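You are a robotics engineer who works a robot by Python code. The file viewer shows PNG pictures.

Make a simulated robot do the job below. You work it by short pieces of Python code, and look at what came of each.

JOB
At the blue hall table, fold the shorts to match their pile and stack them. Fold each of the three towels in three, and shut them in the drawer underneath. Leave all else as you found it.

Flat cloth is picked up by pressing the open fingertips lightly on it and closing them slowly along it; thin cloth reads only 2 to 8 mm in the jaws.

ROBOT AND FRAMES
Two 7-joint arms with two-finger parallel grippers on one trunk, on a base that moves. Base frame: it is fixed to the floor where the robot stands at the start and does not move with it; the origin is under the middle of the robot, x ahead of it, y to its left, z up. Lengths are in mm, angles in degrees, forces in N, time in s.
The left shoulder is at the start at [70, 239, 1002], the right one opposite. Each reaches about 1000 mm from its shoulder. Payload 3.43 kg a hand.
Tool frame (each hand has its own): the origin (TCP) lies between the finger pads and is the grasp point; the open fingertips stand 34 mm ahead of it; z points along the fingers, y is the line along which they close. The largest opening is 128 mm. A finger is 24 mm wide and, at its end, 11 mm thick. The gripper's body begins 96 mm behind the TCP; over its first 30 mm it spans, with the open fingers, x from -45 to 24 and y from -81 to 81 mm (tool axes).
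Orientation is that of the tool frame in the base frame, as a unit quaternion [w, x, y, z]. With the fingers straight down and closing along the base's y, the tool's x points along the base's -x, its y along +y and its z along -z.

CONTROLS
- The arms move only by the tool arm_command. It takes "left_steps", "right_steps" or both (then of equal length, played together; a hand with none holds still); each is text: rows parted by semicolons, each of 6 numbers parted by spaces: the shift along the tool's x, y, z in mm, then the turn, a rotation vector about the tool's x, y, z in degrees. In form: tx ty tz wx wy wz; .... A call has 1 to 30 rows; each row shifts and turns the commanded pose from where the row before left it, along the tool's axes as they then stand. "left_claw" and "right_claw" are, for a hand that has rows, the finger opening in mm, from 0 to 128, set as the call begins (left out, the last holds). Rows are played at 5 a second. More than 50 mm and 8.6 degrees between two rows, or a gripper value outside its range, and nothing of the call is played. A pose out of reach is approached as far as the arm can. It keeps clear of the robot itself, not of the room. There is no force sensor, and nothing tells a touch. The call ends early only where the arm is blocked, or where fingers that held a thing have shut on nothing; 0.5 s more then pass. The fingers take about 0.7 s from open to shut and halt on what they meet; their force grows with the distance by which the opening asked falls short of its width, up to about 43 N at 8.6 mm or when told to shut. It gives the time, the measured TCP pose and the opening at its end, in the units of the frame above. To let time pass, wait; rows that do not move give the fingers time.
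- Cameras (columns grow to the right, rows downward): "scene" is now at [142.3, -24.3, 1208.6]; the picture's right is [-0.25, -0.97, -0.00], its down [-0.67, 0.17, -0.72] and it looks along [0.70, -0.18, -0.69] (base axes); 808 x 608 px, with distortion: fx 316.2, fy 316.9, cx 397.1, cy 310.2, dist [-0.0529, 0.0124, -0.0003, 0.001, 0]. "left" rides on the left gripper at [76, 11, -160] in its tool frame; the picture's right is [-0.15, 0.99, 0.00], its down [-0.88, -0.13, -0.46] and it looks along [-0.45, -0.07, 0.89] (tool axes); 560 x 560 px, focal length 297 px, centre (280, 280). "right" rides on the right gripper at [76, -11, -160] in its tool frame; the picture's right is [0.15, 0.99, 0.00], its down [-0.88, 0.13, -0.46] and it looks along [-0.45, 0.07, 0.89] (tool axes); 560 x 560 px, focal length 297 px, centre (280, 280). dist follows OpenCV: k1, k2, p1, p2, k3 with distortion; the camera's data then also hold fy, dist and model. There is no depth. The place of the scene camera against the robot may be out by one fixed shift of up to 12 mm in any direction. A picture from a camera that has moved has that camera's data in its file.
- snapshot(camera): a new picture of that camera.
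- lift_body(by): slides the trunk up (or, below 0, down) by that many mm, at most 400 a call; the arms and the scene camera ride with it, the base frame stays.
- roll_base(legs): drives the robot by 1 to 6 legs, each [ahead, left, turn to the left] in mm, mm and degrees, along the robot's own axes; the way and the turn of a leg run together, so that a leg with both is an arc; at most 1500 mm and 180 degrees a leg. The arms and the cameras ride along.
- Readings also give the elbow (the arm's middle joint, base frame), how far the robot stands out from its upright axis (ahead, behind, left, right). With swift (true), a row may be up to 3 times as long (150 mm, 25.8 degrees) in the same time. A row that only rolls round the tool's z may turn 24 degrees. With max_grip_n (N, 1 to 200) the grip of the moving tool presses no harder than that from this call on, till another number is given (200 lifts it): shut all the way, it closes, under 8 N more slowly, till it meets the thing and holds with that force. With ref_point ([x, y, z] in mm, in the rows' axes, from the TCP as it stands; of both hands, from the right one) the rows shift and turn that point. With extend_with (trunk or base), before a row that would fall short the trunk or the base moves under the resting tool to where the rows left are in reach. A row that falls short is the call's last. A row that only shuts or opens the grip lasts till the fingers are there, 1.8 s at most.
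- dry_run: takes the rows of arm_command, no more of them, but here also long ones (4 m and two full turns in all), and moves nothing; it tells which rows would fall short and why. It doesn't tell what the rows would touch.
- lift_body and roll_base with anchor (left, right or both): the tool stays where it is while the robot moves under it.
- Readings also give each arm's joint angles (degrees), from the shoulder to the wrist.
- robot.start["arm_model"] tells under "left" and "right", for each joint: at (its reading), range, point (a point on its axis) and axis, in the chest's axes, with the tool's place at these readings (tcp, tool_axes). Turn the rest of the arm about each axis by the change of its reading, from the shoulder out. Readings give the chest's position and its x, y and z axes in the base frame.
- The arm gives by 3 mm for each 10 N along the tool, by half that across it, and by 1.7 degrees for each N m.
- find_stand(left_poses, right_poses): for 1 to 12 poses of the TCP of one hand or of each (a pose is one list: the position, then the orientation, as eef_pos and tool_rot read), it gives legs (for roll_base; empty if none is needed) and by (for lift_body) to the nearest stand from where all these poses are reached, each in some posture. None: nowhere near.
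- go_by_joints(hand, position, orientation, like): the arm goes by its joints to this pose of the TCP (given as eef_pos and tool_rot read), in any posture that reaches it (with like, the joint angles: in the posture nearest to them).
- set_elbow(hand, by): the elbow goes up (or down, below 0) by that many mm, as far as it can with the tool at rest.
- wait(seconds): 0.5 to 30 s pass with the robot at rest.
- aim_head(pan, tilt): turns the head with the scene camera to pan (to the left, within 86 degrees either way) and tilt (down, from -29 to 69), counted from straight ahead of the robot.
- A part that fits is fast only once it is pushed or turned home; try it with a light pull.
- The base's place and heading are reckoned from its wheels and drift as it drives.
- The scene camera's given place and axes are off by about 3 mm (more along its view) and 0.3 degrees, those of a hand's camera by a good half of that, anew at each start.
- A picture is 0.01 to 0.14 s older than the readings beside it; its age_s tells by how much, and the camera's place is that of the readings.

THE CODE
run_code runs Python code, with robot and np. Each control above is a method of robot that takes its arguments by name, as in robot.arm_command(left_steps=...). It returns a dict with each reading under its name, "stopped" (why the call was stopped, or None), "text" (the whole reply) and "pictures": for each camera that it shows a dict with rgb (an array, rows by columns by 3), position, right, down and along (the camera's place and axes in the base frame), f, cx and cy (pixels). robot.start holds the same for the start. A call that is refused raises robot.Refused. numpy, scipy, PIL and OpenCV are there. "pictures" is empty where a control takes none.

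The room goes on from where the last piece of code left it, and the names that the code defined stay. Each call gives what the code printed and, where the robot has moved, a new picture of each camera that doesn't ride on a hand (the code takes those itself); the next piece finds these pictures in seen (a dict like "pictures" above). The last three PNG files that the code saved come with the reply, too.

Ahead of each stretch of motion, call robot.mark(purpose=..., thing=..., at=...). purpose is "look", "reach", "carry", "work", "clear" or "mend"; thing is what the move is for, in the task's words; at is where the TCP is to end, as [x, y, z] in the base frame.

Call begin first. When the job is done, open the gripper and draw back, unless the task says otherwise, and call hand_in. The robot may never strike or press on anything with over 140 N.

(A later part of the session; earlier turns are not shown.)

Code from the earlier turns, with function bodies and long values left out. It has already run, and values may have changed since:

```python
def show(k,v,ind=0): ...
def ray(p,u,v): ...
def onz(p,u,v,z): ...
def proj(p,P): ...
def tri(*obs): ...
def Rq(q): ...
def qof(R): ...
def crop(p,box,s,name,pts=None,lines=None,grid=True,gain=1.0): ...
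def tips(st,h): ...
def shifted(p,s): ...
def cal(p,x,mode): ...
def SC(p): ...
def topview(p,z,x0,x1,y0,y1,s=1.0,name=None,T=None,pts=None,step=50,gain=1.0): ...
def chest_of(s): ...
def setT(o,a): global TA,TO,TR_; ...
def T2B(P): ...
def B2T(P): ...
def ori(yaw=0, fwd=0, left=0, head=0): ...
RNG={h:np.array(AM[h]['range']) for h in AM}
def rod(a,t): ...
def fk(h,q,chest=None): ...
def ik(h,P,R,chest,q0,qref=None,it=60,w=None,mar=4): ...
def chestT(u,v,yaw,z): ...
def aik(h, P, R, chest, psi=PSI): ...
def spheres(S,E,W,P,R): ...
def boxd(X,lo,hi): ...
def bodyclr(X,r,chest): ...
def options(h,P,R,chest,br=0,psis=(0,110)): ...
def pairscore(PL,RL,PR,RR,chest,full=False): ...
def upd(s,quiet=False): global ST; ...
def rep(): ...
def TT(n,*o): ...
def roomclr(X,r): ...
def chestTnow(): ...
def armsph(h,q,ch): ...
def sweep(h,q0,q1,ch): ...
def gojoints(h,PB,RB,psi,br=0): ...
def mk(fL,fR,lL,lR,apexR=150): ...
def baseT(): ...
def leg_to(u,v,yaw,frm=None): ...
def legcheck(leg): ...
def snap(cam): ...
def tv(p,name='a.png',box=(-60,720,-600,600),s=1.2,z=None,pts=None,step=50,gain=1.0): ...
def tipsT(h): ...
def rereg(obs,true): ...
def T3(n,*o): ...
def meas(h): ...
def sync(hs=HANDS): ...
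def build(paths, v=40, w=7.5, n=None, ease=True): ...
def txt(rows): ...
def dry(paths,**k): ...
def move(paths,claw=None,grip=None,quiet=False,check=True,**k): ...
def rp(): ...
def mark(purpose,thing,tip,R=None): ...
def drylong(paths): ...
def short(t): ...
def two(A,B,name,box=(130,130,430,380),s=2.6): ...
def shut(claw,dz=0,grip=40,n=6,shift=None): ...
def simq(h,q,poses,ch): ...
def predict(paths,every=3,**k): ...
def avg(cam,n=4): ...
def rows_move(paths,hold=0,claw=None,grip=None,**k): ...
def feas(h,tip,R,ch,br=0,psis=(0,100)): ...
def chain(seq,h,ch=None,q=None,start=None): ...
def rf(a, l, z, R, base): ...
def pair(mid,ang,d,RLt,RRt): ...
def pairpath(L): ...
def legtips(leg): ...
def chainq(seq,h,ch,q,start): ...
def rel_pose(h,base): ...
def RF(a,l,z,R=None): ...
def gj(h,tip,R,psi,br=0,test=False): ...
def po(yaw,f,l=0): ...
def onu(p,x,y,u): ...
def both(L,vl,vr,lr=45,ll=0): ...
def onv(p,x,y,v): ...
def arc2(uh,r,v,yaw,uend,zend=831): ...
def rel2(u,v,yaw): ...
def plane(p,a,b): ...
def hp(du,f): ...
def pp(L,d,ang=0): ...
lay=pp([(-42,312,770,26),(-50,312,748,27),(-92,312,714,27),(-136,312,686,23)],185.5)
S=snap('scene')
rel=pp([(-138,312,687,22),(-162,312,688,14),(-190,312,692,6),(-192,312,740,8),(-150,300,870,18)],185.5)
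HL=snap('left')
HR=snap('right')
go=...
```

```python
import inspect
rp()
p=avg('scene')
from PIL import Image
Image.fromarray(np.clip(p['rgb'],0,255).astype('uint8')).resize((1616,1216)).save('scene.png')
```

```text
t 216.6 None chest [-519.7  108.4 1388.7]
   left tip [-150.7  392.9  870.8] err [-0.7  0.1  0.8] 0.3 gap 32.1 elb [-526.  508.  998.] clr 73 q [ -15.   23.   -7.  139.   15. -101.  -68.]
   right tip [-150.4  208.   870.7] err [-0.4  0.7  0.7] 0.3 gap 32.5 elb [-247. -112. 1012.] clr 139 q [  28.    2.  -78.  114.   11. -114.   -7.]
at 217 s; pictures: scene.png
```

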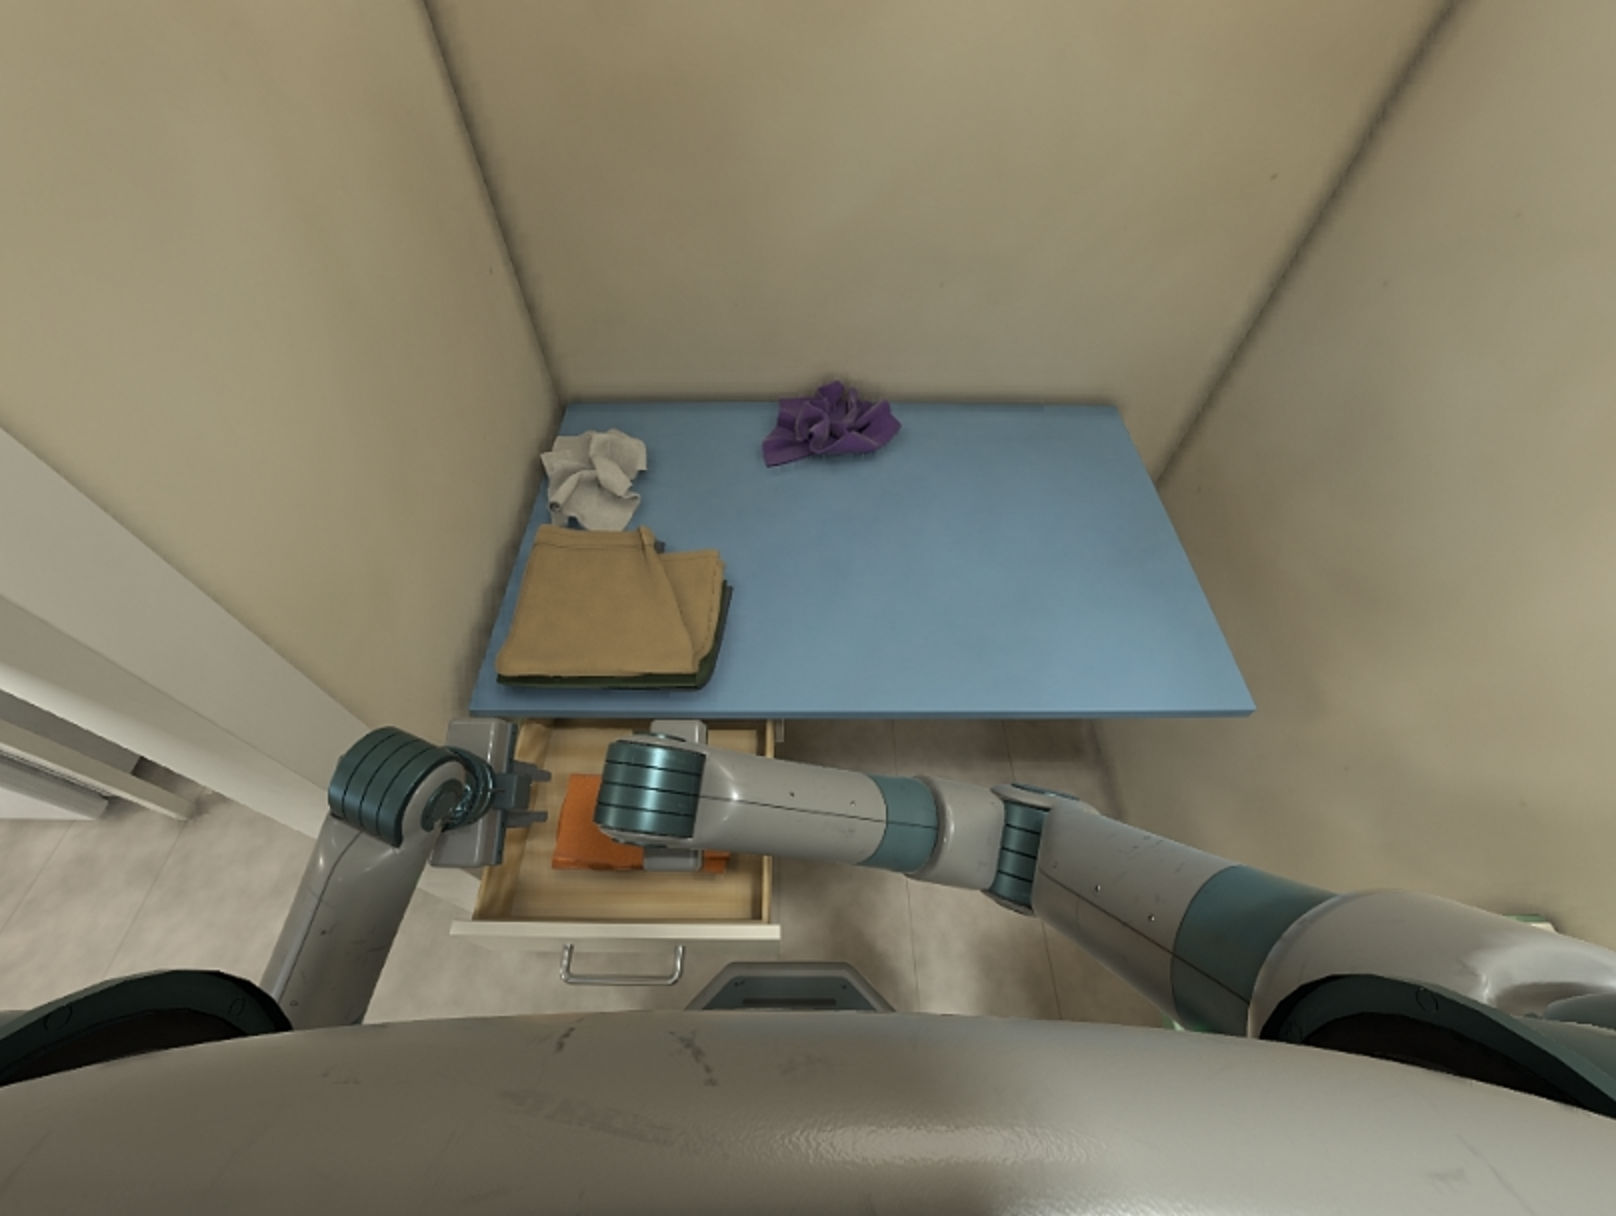

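```python
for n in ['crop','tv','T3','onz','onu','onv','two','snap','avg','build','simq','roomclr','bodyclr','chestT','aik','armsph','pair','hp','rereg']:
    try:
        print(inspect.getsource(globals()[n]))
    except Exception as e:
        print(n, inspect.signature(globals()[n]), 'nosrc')
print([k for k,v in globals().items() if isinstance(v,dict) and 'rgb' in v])
crop(p,(255,200,345,280),12,'g.png')
crop(p,(370,180,460,245),12,'pu.png')
```

```text
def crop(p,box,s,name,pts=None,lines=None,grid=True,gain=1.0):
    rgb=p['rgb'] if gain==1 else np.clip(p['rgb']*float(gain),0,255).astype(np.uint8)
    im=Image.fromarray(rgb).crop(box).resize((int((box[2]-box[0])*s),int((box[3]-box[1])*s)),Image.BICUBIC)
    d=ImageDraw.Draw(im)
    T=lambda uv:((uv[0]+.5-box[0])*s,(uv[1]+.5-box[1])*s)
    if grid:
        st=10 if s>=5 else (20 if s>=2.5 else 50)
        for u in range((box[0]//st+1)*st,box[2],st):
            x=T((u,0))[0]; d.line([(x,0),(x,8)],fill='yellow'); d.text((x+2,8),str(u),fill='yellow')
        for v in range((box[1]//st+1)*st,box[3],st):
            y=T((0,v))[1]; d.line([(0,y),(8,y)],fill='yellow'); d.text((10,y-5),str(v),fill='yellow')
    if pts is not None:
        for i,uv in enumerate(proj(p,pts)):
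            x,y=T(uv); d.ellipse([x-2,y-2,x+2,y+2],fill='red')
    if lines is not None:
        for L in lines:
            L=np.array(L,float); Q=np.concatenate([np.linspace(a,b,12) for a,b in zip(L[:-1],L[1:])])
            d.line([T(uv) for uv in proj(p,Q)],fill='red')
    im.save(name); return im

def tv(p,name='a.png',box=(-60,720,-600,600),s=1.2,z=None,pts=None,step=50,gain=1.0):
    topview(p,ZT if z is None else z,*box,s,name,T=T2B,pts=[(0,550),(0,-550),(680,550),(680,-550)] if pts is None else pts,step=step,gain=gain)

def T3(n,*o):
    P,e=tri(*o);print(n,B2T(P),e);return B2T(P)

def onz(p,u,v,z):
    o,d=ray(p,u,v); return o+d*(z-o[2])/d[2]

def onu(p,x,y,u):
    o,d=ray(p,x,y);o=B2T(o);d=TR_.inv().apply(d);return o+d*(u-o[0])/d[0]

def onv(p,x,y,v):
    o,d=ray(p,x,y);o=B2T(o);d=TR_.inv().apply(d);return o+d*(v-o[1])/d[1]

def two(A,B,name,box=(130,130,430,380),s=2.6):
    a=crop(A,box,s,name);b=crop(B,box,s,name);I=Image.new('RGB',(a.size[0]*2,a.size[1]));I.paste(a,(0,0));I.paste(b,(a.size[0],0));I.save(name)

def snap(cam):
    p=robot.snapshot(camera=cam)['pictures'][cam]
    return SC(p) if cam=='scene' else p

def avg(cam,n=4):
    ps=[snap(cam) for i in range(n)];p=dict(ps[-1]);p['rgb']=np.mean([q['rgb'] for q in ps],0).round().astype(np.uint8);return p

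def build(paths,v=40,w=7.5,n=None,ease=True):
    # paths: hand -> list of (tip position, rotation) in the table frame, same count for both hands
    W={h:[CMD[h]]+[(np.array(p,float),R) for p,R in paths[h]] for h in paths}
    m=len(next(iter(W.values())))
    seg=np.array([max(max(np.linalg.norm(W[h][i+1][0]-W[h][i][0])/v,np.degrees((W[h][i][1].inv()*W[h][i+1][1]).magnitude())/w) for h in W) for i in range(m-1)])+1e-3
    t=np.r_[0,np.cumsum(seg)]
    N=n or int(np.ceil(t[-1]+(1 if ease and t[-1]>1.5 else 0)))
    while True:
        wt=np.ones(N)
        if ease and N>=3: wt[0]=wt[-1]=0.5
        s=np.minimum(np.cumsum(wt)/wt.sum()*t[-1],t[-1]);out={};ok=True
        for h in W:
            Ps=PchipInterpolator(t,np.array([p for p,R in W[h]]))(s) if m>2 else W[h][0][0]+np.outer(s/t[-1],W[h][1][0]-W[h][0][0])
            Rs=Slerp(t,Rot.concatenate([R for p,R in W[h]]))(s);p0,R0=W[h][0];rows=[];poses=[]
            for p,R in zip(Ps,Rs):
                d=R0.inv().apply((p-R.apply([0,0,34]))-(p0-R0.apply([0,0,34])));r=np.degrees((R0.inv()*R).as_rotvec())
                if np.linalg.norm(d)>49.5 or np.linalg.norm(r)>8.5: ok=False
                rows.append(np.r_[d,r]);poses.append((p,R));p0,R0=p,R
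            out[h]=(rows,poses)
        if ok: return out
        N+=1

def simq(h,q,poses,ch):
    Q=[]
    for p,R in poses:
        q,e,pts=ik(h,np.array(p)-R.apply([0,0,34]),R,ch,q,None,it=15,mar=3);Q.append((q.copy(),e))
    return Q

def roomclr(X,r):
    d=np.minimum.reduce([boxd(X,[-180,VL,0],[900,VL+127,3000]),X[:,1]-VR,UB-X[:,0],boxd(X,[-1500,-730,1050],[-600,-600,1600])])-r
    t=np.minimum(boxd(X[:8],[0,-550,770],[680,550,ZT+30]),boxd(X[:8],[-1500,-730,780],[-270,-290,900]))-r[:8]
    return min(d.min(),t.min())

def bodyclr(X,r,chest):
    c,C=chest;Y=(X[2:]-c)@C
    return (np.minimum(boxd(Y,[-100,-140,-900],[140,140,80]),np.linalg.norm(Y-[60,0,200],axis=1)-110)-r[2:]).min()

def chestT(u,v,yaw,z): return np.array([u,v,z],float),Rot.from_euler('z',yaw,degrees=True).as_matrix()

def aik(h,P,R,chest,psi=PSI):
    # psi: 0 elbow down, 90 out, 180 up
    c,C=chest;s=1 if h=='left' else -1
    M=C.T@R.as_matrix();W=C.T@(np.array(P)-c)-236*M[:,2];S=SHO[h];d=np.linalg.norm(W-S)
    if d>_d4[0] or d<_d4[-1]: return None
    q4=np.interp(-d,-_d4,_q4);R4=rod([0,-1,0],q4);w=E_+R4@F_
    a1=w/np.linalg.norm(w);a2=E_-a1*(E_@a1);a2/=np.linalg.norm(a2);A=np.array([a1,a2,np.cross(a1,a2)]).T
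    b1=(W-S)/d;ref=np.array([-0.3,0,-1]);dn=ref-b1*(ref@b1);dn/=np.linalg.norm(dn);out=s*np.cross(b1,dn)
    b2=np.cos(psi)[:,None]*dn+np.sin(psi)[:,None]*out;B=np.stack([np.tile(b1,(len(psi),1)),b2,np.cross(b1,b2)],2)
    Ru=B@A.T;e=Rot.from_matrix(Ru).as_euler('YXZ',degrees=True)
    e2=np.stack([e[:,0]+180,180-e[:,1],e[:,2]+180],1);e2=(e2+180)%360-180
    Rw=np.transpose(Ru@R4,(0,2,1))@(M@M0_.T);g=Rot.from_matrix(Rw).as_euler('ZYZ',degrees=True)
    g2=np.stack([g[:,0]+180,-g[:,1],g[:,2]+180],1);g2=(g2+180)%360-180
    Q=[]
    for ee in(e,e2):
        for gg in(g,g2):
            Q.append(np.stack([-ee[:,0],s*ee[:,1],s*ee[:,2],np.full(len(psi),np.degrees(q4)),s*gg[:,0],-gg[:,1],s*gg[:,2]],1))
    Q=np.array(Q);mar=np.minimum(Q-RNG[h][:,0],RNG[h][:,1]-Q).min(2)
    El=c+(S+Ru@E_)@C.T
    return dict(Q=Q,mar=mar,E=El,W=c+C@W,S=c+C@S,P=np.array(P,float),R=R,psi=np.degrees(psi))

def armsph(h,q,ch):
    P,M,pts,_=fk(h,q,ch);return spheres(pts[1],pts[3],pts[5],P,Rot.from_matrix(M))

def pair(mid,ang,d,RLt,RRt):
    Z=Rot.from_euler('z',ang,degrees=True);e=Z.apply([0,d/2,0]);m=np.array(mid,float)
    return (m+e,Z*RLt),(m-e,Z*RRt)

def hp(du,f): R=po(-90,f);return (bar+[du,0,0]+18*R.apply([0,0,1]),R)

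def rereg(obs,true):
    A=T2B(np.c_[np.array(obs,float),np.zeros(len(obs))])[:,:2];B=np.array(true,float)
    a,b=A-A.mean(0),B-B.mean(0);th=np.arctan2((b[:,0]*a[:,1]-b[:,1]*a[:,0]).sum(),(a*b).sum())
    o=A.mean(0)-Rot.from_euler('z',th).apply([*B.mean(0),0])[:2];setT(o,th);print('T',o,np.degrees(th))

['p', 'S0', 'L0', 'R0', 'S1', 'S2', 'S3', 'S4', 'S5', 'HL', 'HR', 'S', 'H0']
at 217 s; pictures: g.png, pu.png
```

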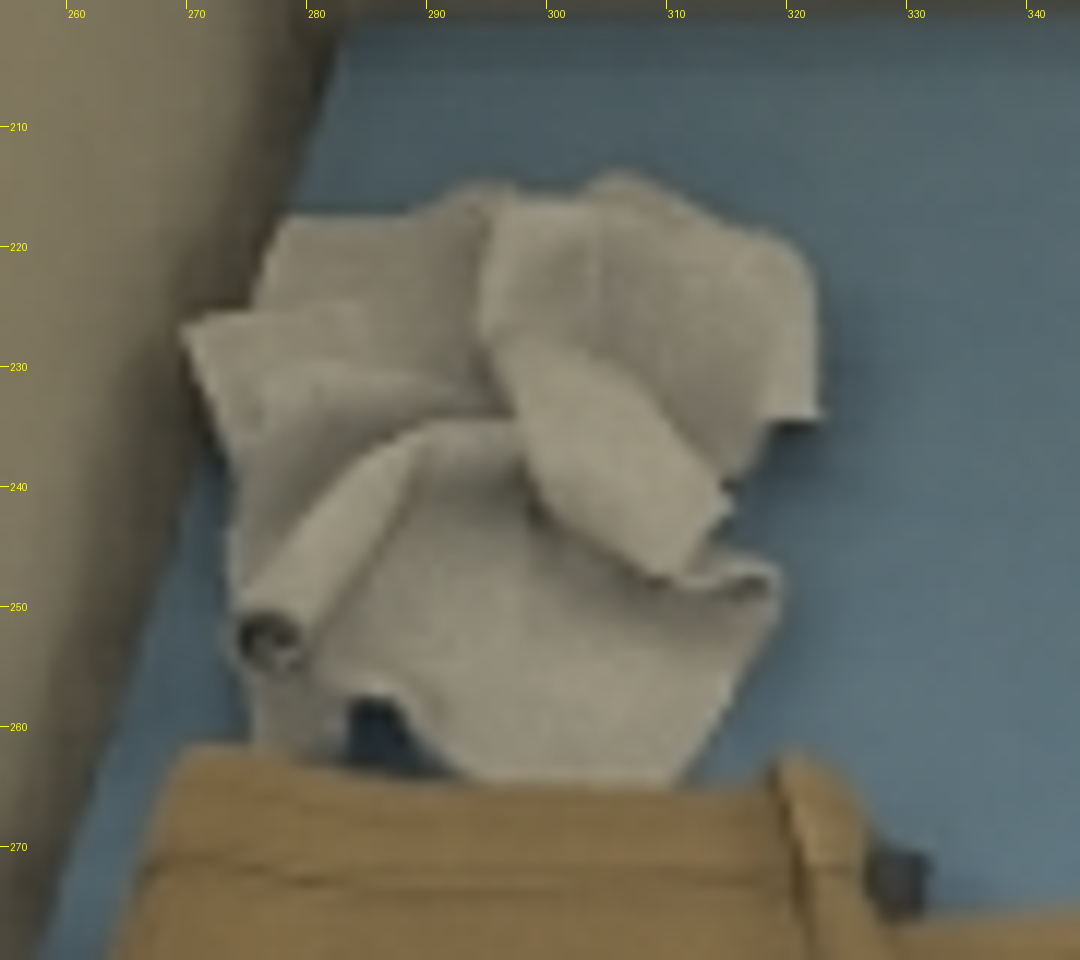

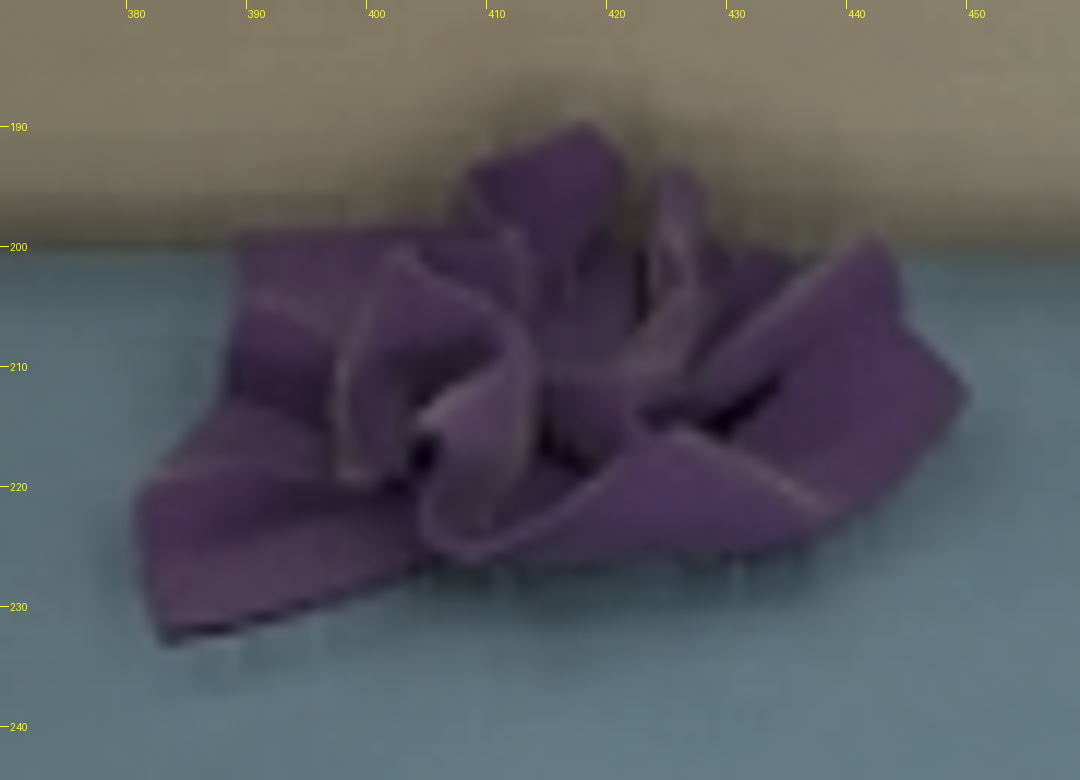

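```python
for k in ['S0','L0','R0','S1','S2','S3','S4','S5','HL','HR','S','H0']:
    q=globals()[k];print(k,B2T(q['position']).round(),q['rgb'].shape)
best=sorted(['S1','S2','S3','S4','S5','S'],key=lambda k:np.linalg.norm(B2T(globals()[k]['position'])-[400,450,800]))[:3]
print(best)
for i,k in enumerate(best):
    tv(globals()[k],f'g{i}.png',box=(240,640,280,600),s=2.4,z=802,step=20,gain=1.3)
```

```text
S0 [-523.  413. 1209.] (608, 808, 3)
L0 [-312.  523. 1092.] (560, 560, 3)
R0 [-251.   54. 1069.] (560, 560, 3)
S1 [-565.  346. 1214.] (608, 808, 3)
S2 [-572.  349. 1604.] (608, 808, 3)
S3 [-614.   80. 1593.] (608, 808, 3)
S4 [-615.   80. 1593.] (608, 808, 3)
S5 [-153.  -66. 1576.] (608, 808, 3)
HL [-199.  470. 1059.] (560, 560, 3)
HR [-199.  131. 1058.] (560, 560, 3)
S [-399.  104. 1571.] (608, 808, 3)
H0 [-169.  308. 1062.] (560, 560, 3)
['S1', 'S5', 'S']
at 217 s; pictures: g0.png, g1.png, g2.png
```

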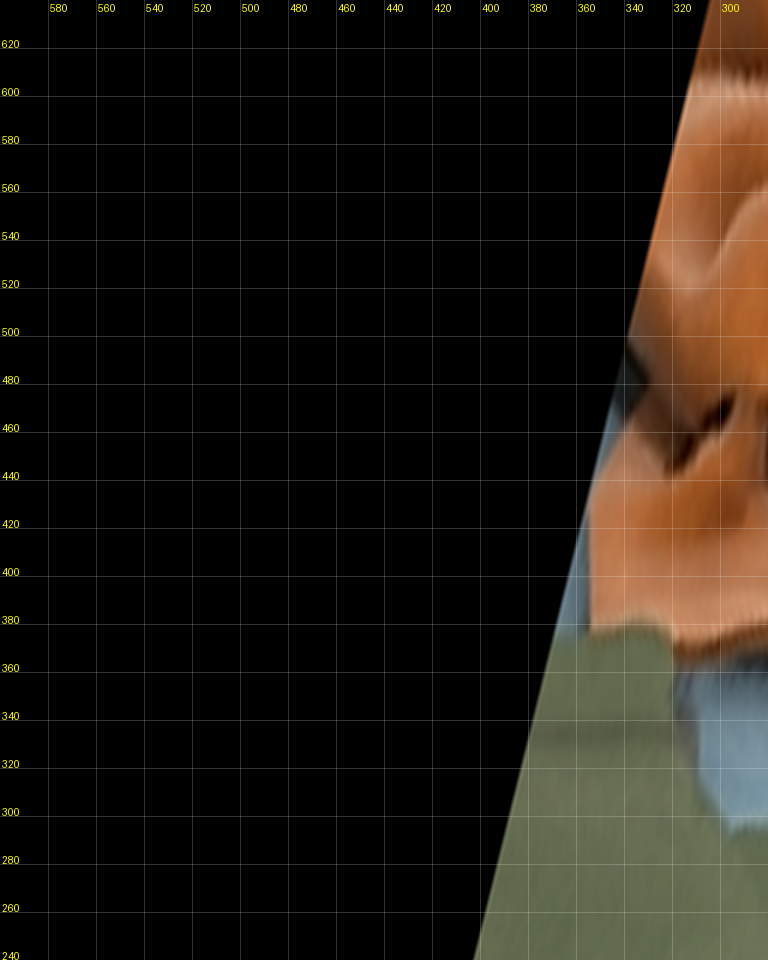

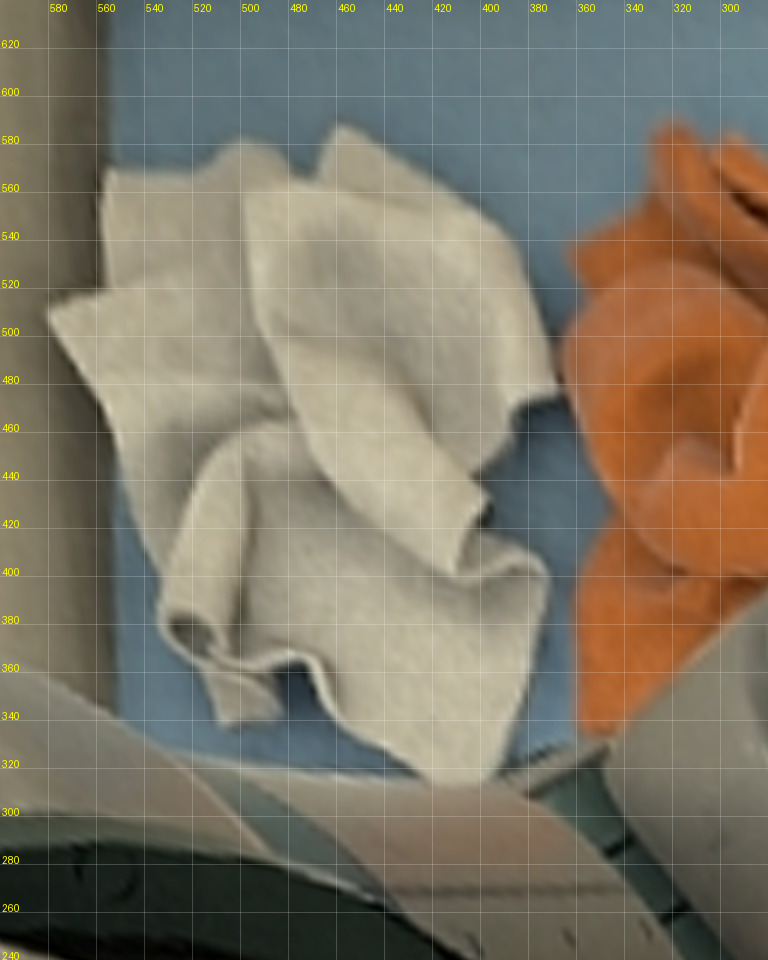

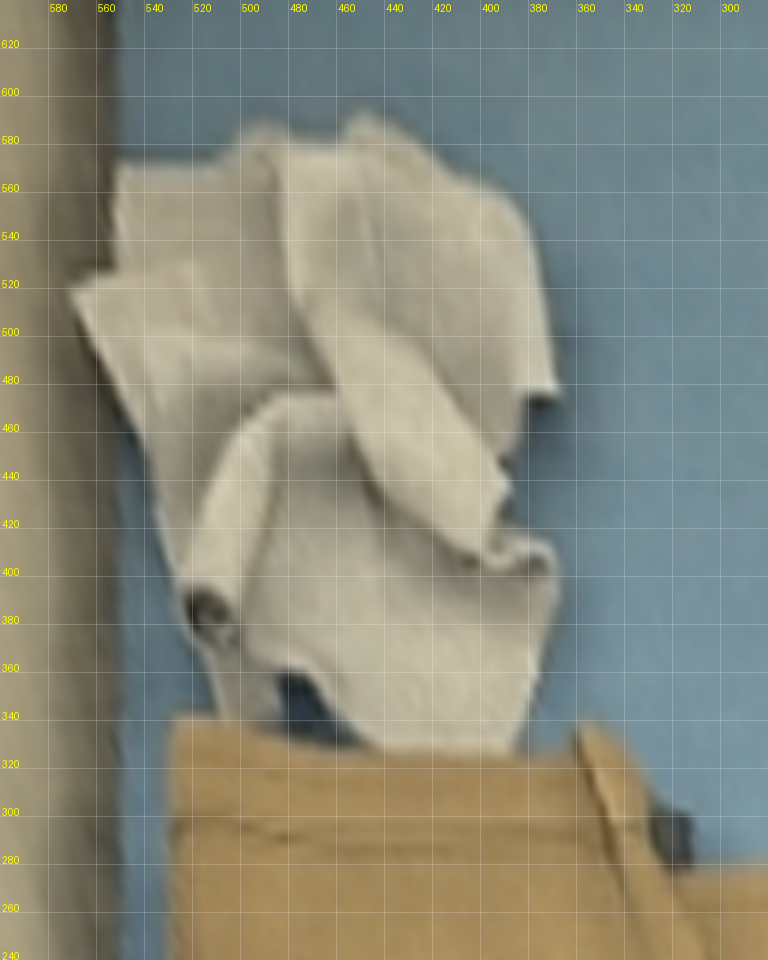

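```python
print(RNG['left'])
for (u0,v0) in [(-330,10),(-345,0),(-310,10)]:
  for z in (1389,1420,1450):
    ch=chestT(u0,v0,0,z)
    print(u0,v0,z)
    for yaw,f in((76,0),(76,3)):
        print('    ',yaw,f,feas('left',[345,403,798],po(yaw,f),ch))
leg=leg_to(-330,10,0);print(leg);legcheck(leg);legtips(leg)
```

```text
[[ -66.  170.]
 [ -23.  147.]
 [-147.  147.]
 [   2.  144.]
 [-164.  164.]
 [-115.  115.]
 [-172.  172.]]
-330 10 1389
     76 0 0..70  [ 40.  27. -30.  57.  38. -87.  84.] clr 65
     76 3 0..60  [ 35.  24. -19.  61.  30. -89.  80.] clr 81
-330 10 1420
     76 0 0..100  [ 43.  28. -41.  51.  46. -79.  85.] clr 60
     76 3 0..70  [ 37.  26. -30.  56.  37. -81.  83.] clr 69
-330 10 1450
     76 0 0..100  [ 43.  26. -42.  44.  46. -75.  82.] clr 77
     76 3 0..100  [ 40.  27. -41.  50.  45. -73.  85.] clr 65
-345 0 1389
     76 0 0..100  [ 46.  29. -41.  51.  47. -82.  84.] clr 65
     76 3 0..100  [ 43.  30. -40.  56.  46. -80.  86.] clr 54
-345 0 1420
     76 0 0..100  [ 46.  27. -42.  44.  47. -77.  82.] clr 81
     76 3 0..100  [ 43.  28. -41.  50.  46. -76.  84.] clr 68
-345 0 1450
     76 0 0..100  [ 47.  24. -43.  36.  47. -72.  78.] clr 101
     76 3 0..100  [ 44.  26. -42.  42.  46. -71.  81.] clr 86
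-310 10 1389
     76 0 0..60  [ 34.  24. -19.  63.  30. -92.  81.] clr 79
     76 3 0..50  [ 32.  25. -18.  67.  30. -91.  81.] clr 74
-310 10 1420
     76 0 0..70  [ 36.  27. -29.  58.  37. -85.  84.] clr 65
     76 3 0..60  [ 32.  23. -18.  62.  29. -86.  80.] clr 82
-310 10 1450
     76 0 0..100  [ 39.  28. -40.  52.  45. -77.  85.] clr 60
     76 3 0..70  [ 34.  26. -29.  56.  36. -78.  83.] clr 70
[190.9, -95.9, -0.12]
   [-521.   105.7] [75, 138]
   [-489.2   89.8] [85, 131]
   [-457.3   73.8] [101, 130]
   [-425.5   57.9] [117, 135]
   [-393.7   41.9] [133, 145]
   [-361.8   26. ] [147, 130]
   [-330.   10.] [145, 119]
   [array([-151.,  393.,  871.]), array([-150.,  208.,  871.])]
   [array([-119.,  377.,  871.]), array([-118.,  192.,  871.])]
   [array([-87., 361., 871.]), array([-87., 176., 871.])]
   [array([-55., 345., 871.]), array([-55., 160., 871.])]
   [array([-23., 329., 871.]), array([-23., 144., 871.])]
   [array([  9., 312., 871.]), array([  9., 128., 871.])]
   [array([ 41., 296., 871.]), array([ 41., 111., 871.])]
at 217 s; pictures: none, as the robot has not moved
```

```python
mark('reach','grey towel',[345,403,798],po(76,0))
upd(robot.lift_body(by=55),True);sync();rp()
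leg=leg_to(-345,0,0);print(leg);legtips(leg)
upd(robot.roll_base(legs=[leg]),True);sync();rp();print(baseT())
S=avg('scene')
tv(S,'a.png')
```

```text
t 217.8 None chest [-520.   108.3 1443.6]
   left tip [-151.2  393.5  924.8] err [0. 0. 0.] 0.0 gap 32.1 elb [-527.  507. 1053.] clr 73 q [ -15.   23.   -6.  139.   15. -101.  -69.]
   right tip [-151.   207.9  925.2] err [0. 0. 0.] 0.0 gap 32.5 elb [-246. -111. 1067.] clr 173 q [  28.    2.  -79.  114.   11. -114.   -7.]
[175.9, -105.9, -0.12]
   [array([-151.,  393.,  925.]), array([-151.,  208.,  925.])]
   [array([-122.,  376.,  925.]), array([-122.,  190.,  925.])]
   [array([-92., 358., 925.]), array([-92., 172., 925.])]
   [array([-63., 340., 925.]), array([-63., 155., 925.])]
   [array([-33., 322., 925.]), array([-34., 137., 925.])]
   [array([ -4., 305., 925.]), array([ -4., 119., 925.])]
   [array([ 25., 287., 925.]), array([ 25., 101., 925.])]
t 220.3 None chest [-342.8    4.5 1443.5]
   left tip [ 26.5 288.8 925.8] err [0. 0. 0.] 0.0 gap 32.1 elb [-349.  403. 1052.] clr 159 q [ -15.   23.   -6.  139.   15. -101.  -69.]
   right tip [ 26.2 103.6 926. ] err [0. 0. 0.] 0.0 gap 32.5 elb [ -69. -216. 1067.] clr 175 q [  28.    1.  -79.  114.   11. -114.   -7.]
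(np.float64(-346.54909070393074), np.float64(1.2781126578405635), np.float64(-0.18269261221815913))
at 220 s; pictures: scene, a.png
```

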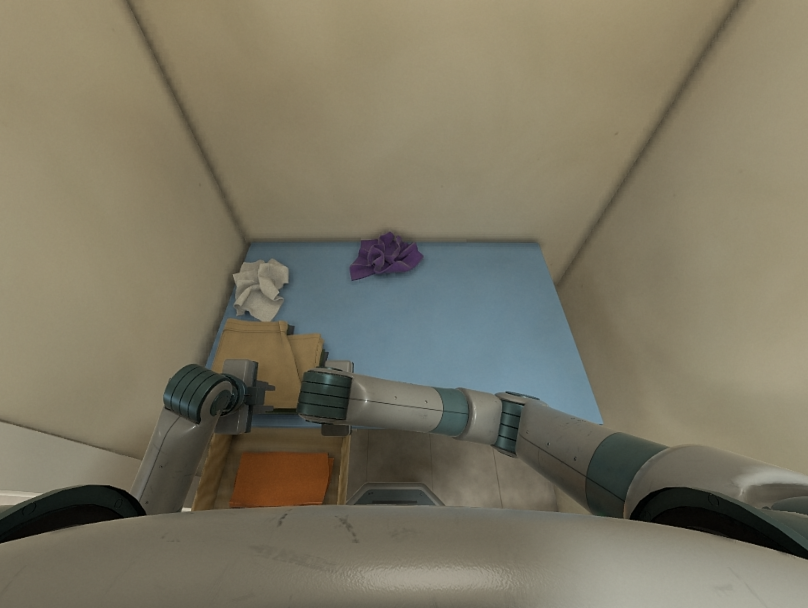

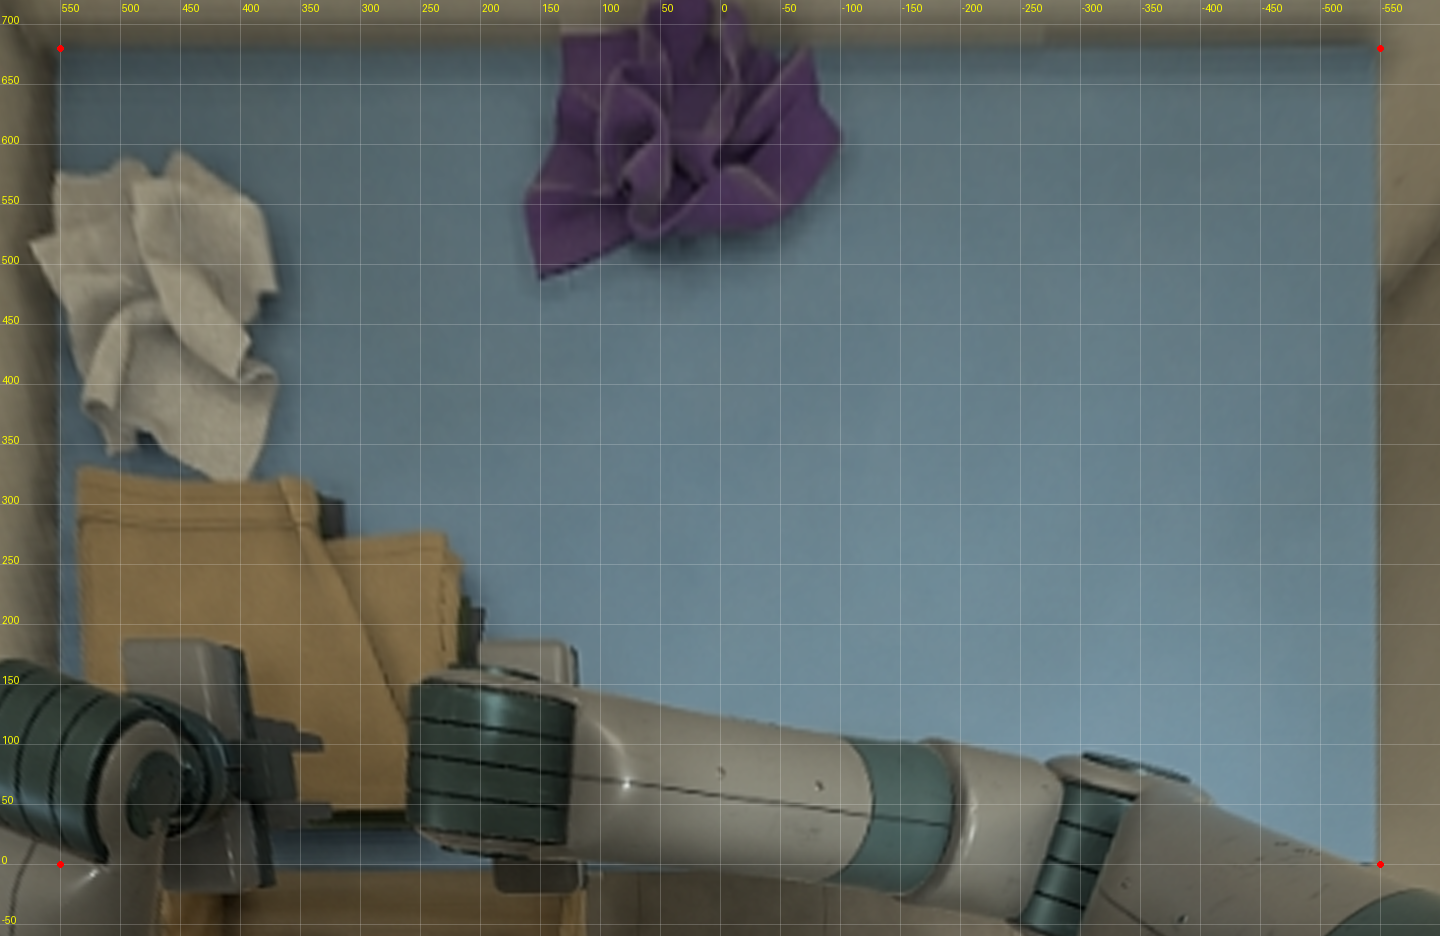

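```python
go={'left':[([150,340,935],po(-40,14)),([290,390,925],po(35,5)),([345,403,875],po(76,0))]}
predict(go)
```

```text
left 24 rows
    2 [ 74. 309. 931.] q [  -8.   17.   -0.  132.   16. -107.  -60.] e 0 elb [-296.  370. 1033.] clr 154 130
    5 [127. 331. 935.] q [   1.   12.    6.  124.   13. -111.  -49.] e 0 elb [-234.  333. 1025.] clr 149 102
    8 [174. 349. 935.] q [   9.   11.    7.  115.   12. -112.  -30.] e 0 elb [-181.  331. 1033.] clr 144 101
    11 [217. 366. 933.] q [  16.   11.    7.  105.    9. -112.  -12.] e 0 elb [-131.  330. 1048.] clr 121 104
    14 [257. 380. 930.] q [  23.    7.   12.   95.    2. -111.    2.] e 0 elb [ -81.  304. 1065.] clr 103 98
    17 [292. 391. 925.] q [  30.    4.   17.   84.   -4. -109.   18.] e 0 elb [ -35.  286. 1090.] clr 93 105
    20 [323. 398. 903.] q [  36.    3.   22.   70.  -11. -103.   36.] e 0 elb [   2.  275. 1117.] clr 96 118
    23 [345. 403. 875.] q [ 42.   2.  27.  56. -16. -95.  53.] e 0 elb [  31.  277. 1144.] clr 103 136
every row is in reach
at 220 s; pictures: scene
```

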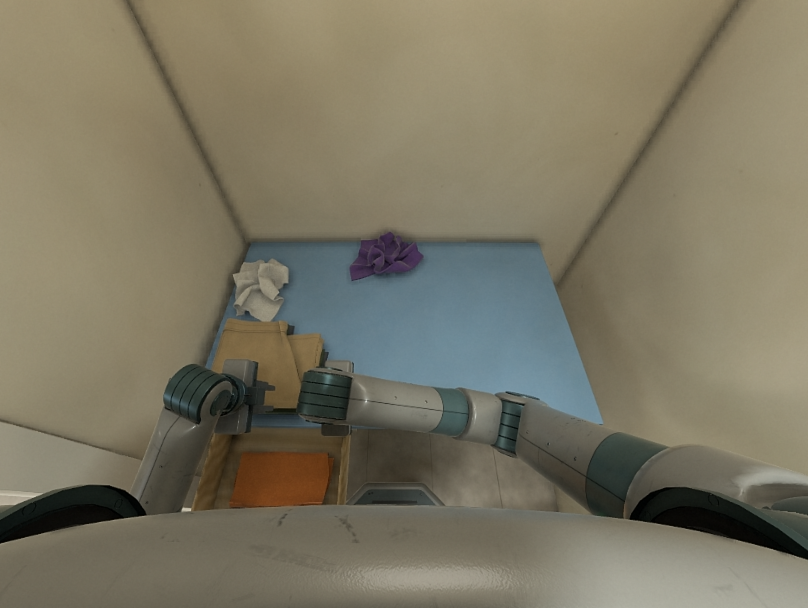

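```python
go={'left':[([150,340,935],po(-40,14)),([290,390,925],po(35,5)),([345,403,880],po(76,0))],
    'right':[([70,20,960],ori(75,32)),([130,-80,1005],ori(55,48)),([170,-130,1035],ori(45,58))]}
predict({'right':go['right']})
mark('reach','grey towel',[345,403,798],po(76,0))
move(go,claw={'left':44,'right':34})
HL=avg('left');S=avg('scene')
crop(HL,(100,100,460,460),3,'hl.png',pts=T2B(np.array([[304,396,802],[345,403,802],[340,460,802],[400,372,802]])),gain=1.2)
tv(HL,'t.png',box=(240,460,320,540),s=4,z=802,step=20,gain=1.2)
```

```text
right 10 rows
    2 [ 62.  35. 954.] q [  37.   12.  -89.  124.    9. -112.   14.] e 0 elb [ -17. -290. 1106.] clr 204 74
    5 [107. -45. 988.] q [  36.   24.  -88.  133.   -5. -108.   24.] e 0 elb [ -36. -377. 1118.] clr 218 71
    8 [ 160. -119. 1028.] q [ 34.  35. -85. 136. -18. -98.  36.] e 0 elb [ -65. -456. 1143.] clr 174 82
    9 [ 170. -130. 1035.] q [ 34.  37. -84. 136. -20. -96.  38.] e 0 elb [ -70. -467. 1148.] clr 163 86
every row is in reach
t 226.3 None chest [-339.8    2.1 1443.1]
   left tip [345.  402.7 880. ] err [ 0.  -0.3  0. ] 0.1 gap 44.0 elb [  39.  251. 1150.] clr 102 q [ 43.  -1.  35.  59. -24. -95.  47.]
   right tip [ 170.2 -131.8 1034.1] err [ 0.2 -1.8 -0.9] 0.4 gap 32.5 elb [-131. -453. 1101.] clr 171 q [ 21.  34. -69. 136. -24. -92.  26.]
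at 226 s; pictures: scene, hl.png, t.png
```

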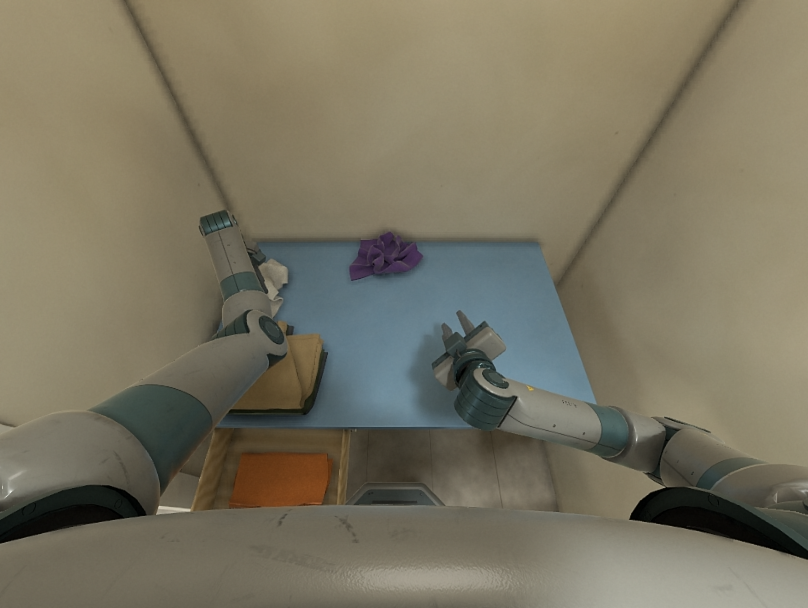

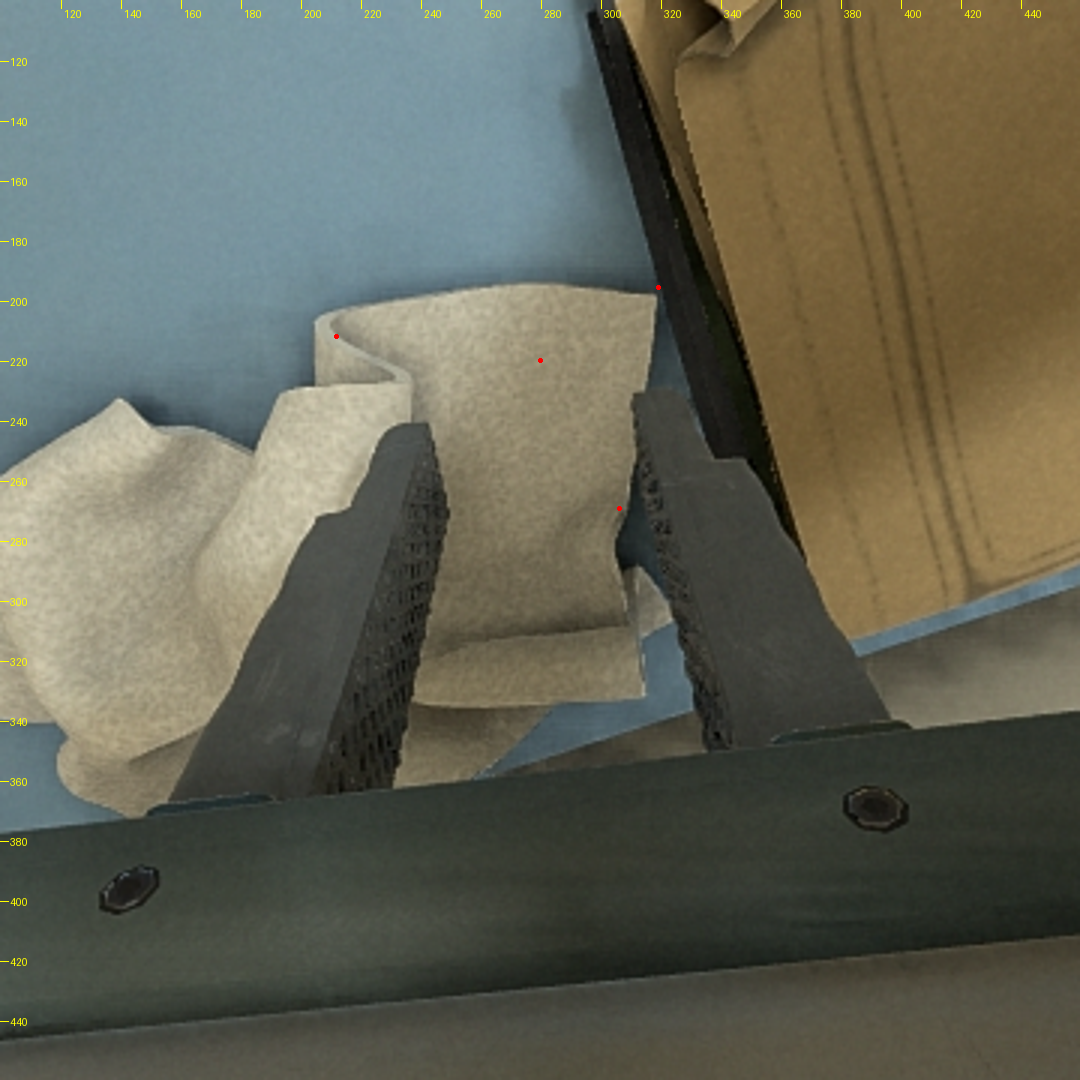

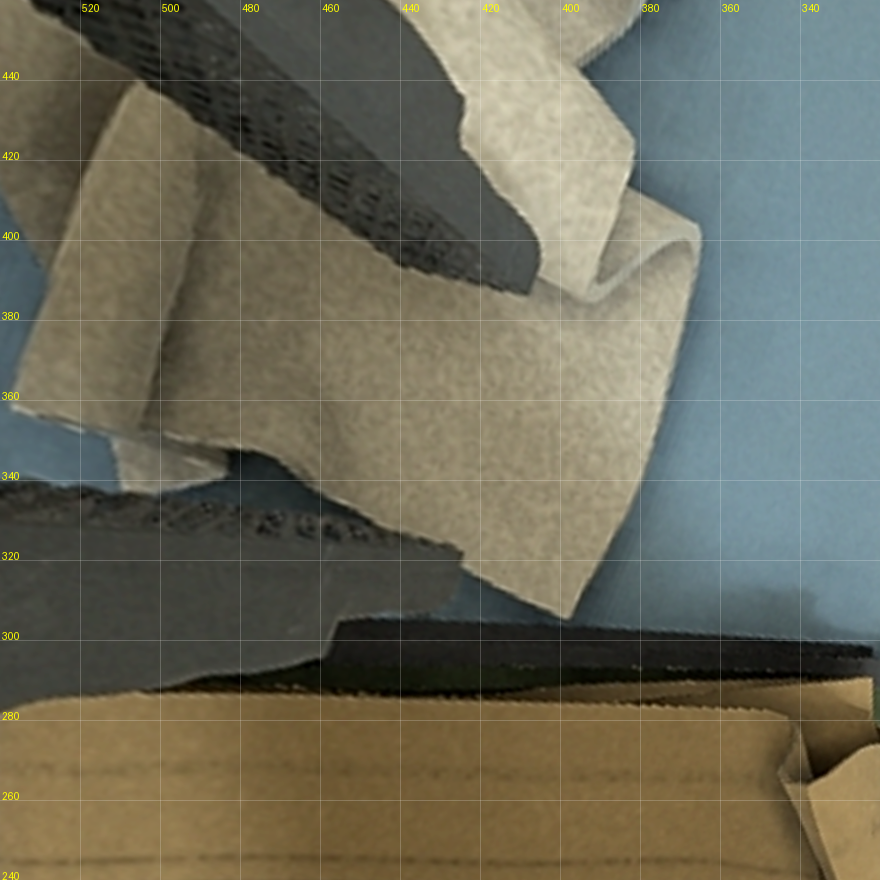

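```python
go={'left':[([346,400,835],po(67,0)),([344.5,400.5,798.5],po(65,0))]}
mark('reach','grey towel',[344.5,400.5,798.5],po(65,0))
move(go,v=25)
H1=snap('left')
shut({'left':0},dz=1,grip=30,n=6)
H2=avg('left')
two(H1,H2,'a.png',box=(150,150,410,370),s=3)
```

```text
t 227.8 None chest [-342.     1.  1443.2]
   left tip [345.2 401.2 803.3] err [0.7 0.7 4.8] 0.5 gap 44.0 elb [  36.  275. 1149.] clr 96 q [ 43.   2.  34.  44. -21. -82.  41.]
   right tip [ 169.3 -132.7 1034.3] err [-0.7 -2.7 -0.7] 0.3 gap 32.5 elb [-131. -453. 1102.] clr 171 q [ 21.  34. -69. 136. -24. -92.  26.]
t 230.6 None chest [-341.4    1.5 1443.2]
   left tip [346.2 401.7 804. ] err [1.7 1.2 4.5] 0.4 gap 4.9 elb [  36.  276. 1150.] clr 95 q [ 43.   2.  34.  43. -21. -82.  41.]
   right tip [ 169.8 -132.3 1034.4] err [-0.2 -2.3 -0.6] 0.3 gap 32.5 elb [-130. -453. 1102.] clr 171 q [ 21.  34. -69. 136. -23. -92.  26.]
at 231 s; pictures: scene, a.png
```

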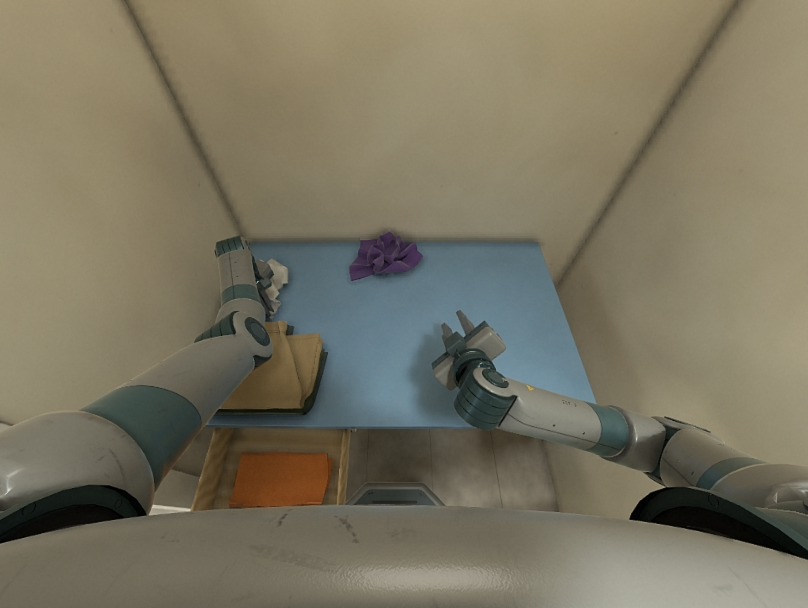

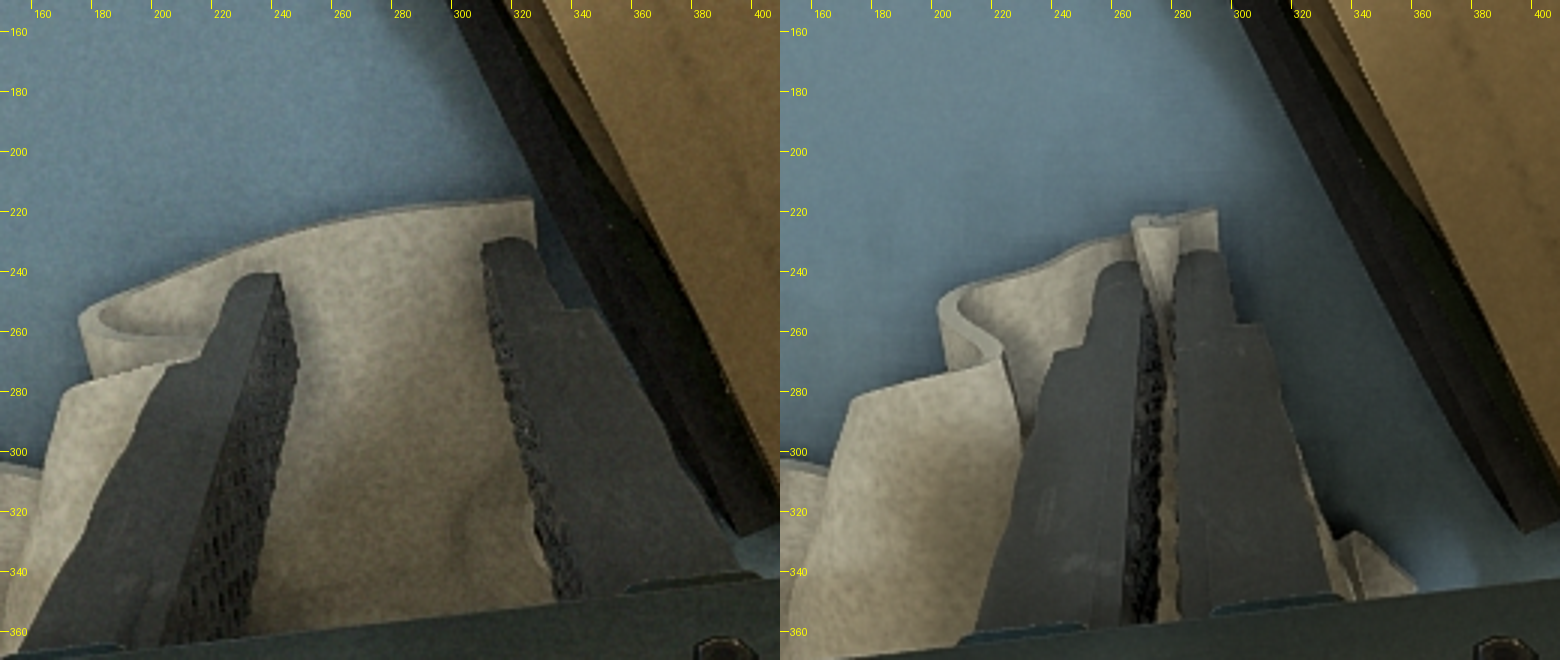

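```python
go={'left':[([362,398,900],po(50,6)),([378,350,1060],po(10,25)),([375,250,1210],po(-40,48)),([360,100,1300],po(-90,62))]}
predict(go,every=2)
```

```text
left 24 rows
    1 [356. 400. 861.] q [ 42.   0.  32.  56. -19. -90.  30.] e 0 elb [  31.  260. 1142.] clr 94 129
    3 [366. 395. 928.] q [ 40.  -1.  28.  70. -16. -97.  17.] e 0 elb [  24.  249. 1134.] clr 94 119
    5 [373. 381. 985.] q [  38.   -2.   24.   82.  -13. -102.    6.] e 0 elb [  14.  241. 1125.] clr 105 110
    7 [ 377.  361. 1035.] q [  37.   -2.   20.   91.   -8. -104.   -4.] e 0 elb [   7.  240. 1119.] clr 122 105
    9 [ 378.  340. 1081.] q [  36.   -1.   16.   99.   -5. -106.  -13.] e 0 elb [   1.  242. 1114.] clr 143 103
    11 [ 377.  316. 1126.] q [  35.   -0.   10.  107.   -3. -107.  -21.] e 0 elb [  -5.  247. 1109.] clr 173 101
    13 [ 377.  289. 1166.] q [  34.    1.    5.  113.   -0. -107.  -28.] e 0 elb [  -8.  255. 1107.] clr 204 104
    15 [ 375.  258. 1202.] q [  34.    3.   -1.  118.    2. -105.  -35.] e 0 elb [  -9.  266. 1107.] clr 204 108
    17 [ 373.  223. 1233.] q [  35.    5.   -8.  121.    2. -105.  -41.] e 0 elb [  -1.  275. 1113.] clr 210 117
    19 [ 369.  182. 1261.] q [  38.    7.  -17.  123.   -1. -105.  -47.] e 0 elb [  11.  281. 1125.] clr 212 127
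    21 [ 364.  137. 1285.] q [  41.    7.  -26.  124.   -3. -105.  -53.] e 0 elb [  26.  282. 1139.] clr 211 136
    23 [ 360.  100. 1300.] q [  43.    7.  -33.  125.   -4. -105.  -58.] e 0 elb [  39.  279. 1152.] clr 214 142
every row is in reach
at 231 s; pictures: scene
```

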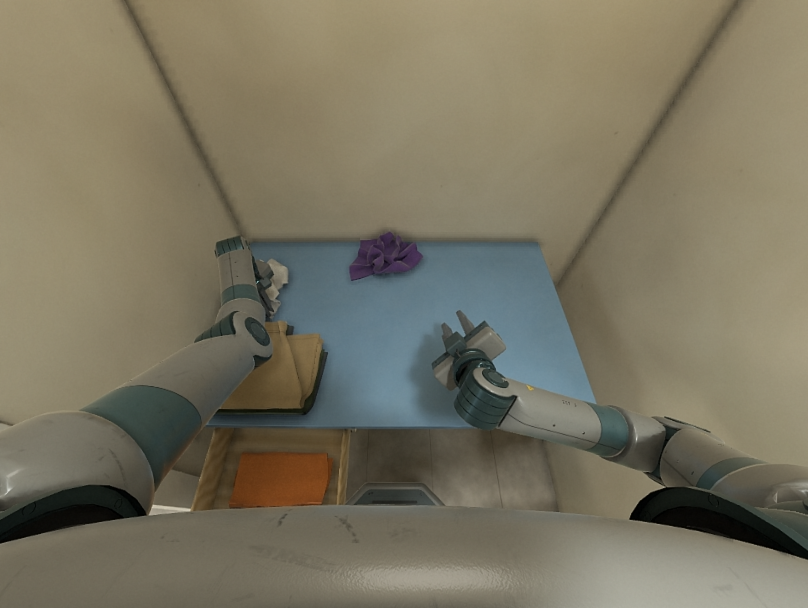

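```python
mark('carry','grey towel',[360,100,1300],po(-90,62))
move(go)
import time
upd(robot.wait(seconds=1.0),True)
S=snap('scene');HR=snap('right');HL=snap('left')
crop(S,(230,100,470,340),4,'s.png',gain=1.2)
crop(HR,(0,0,560,560),2,'hr.png',gain=1.2)
crop(HL,(0,0,560,560),2,'hl.png',gain=1.2)
```

```text
t 235.9 None chest [-340.3    1.4 1443.5]
   left tip [ 361.    98.7 1299.3] err [ 1.  -1.3 -0.7] 0.3 gap 4.8 elb [  38.  278. 1152.] clr 215 q [  43.    7.  -33.  125.   -5. -106.  -58.]
   right tip [ 170.2 -132.2 1034.1] err [ 0.2 -2.2 -0.9] 0.5 gap 32.5 elb [-131. -453. 1102.] clr 171 q [ 21.  34. -69. 136. -24. -92.  26.]
at 237 s; pictures: scene, s.png, hr.png, hl.png
```

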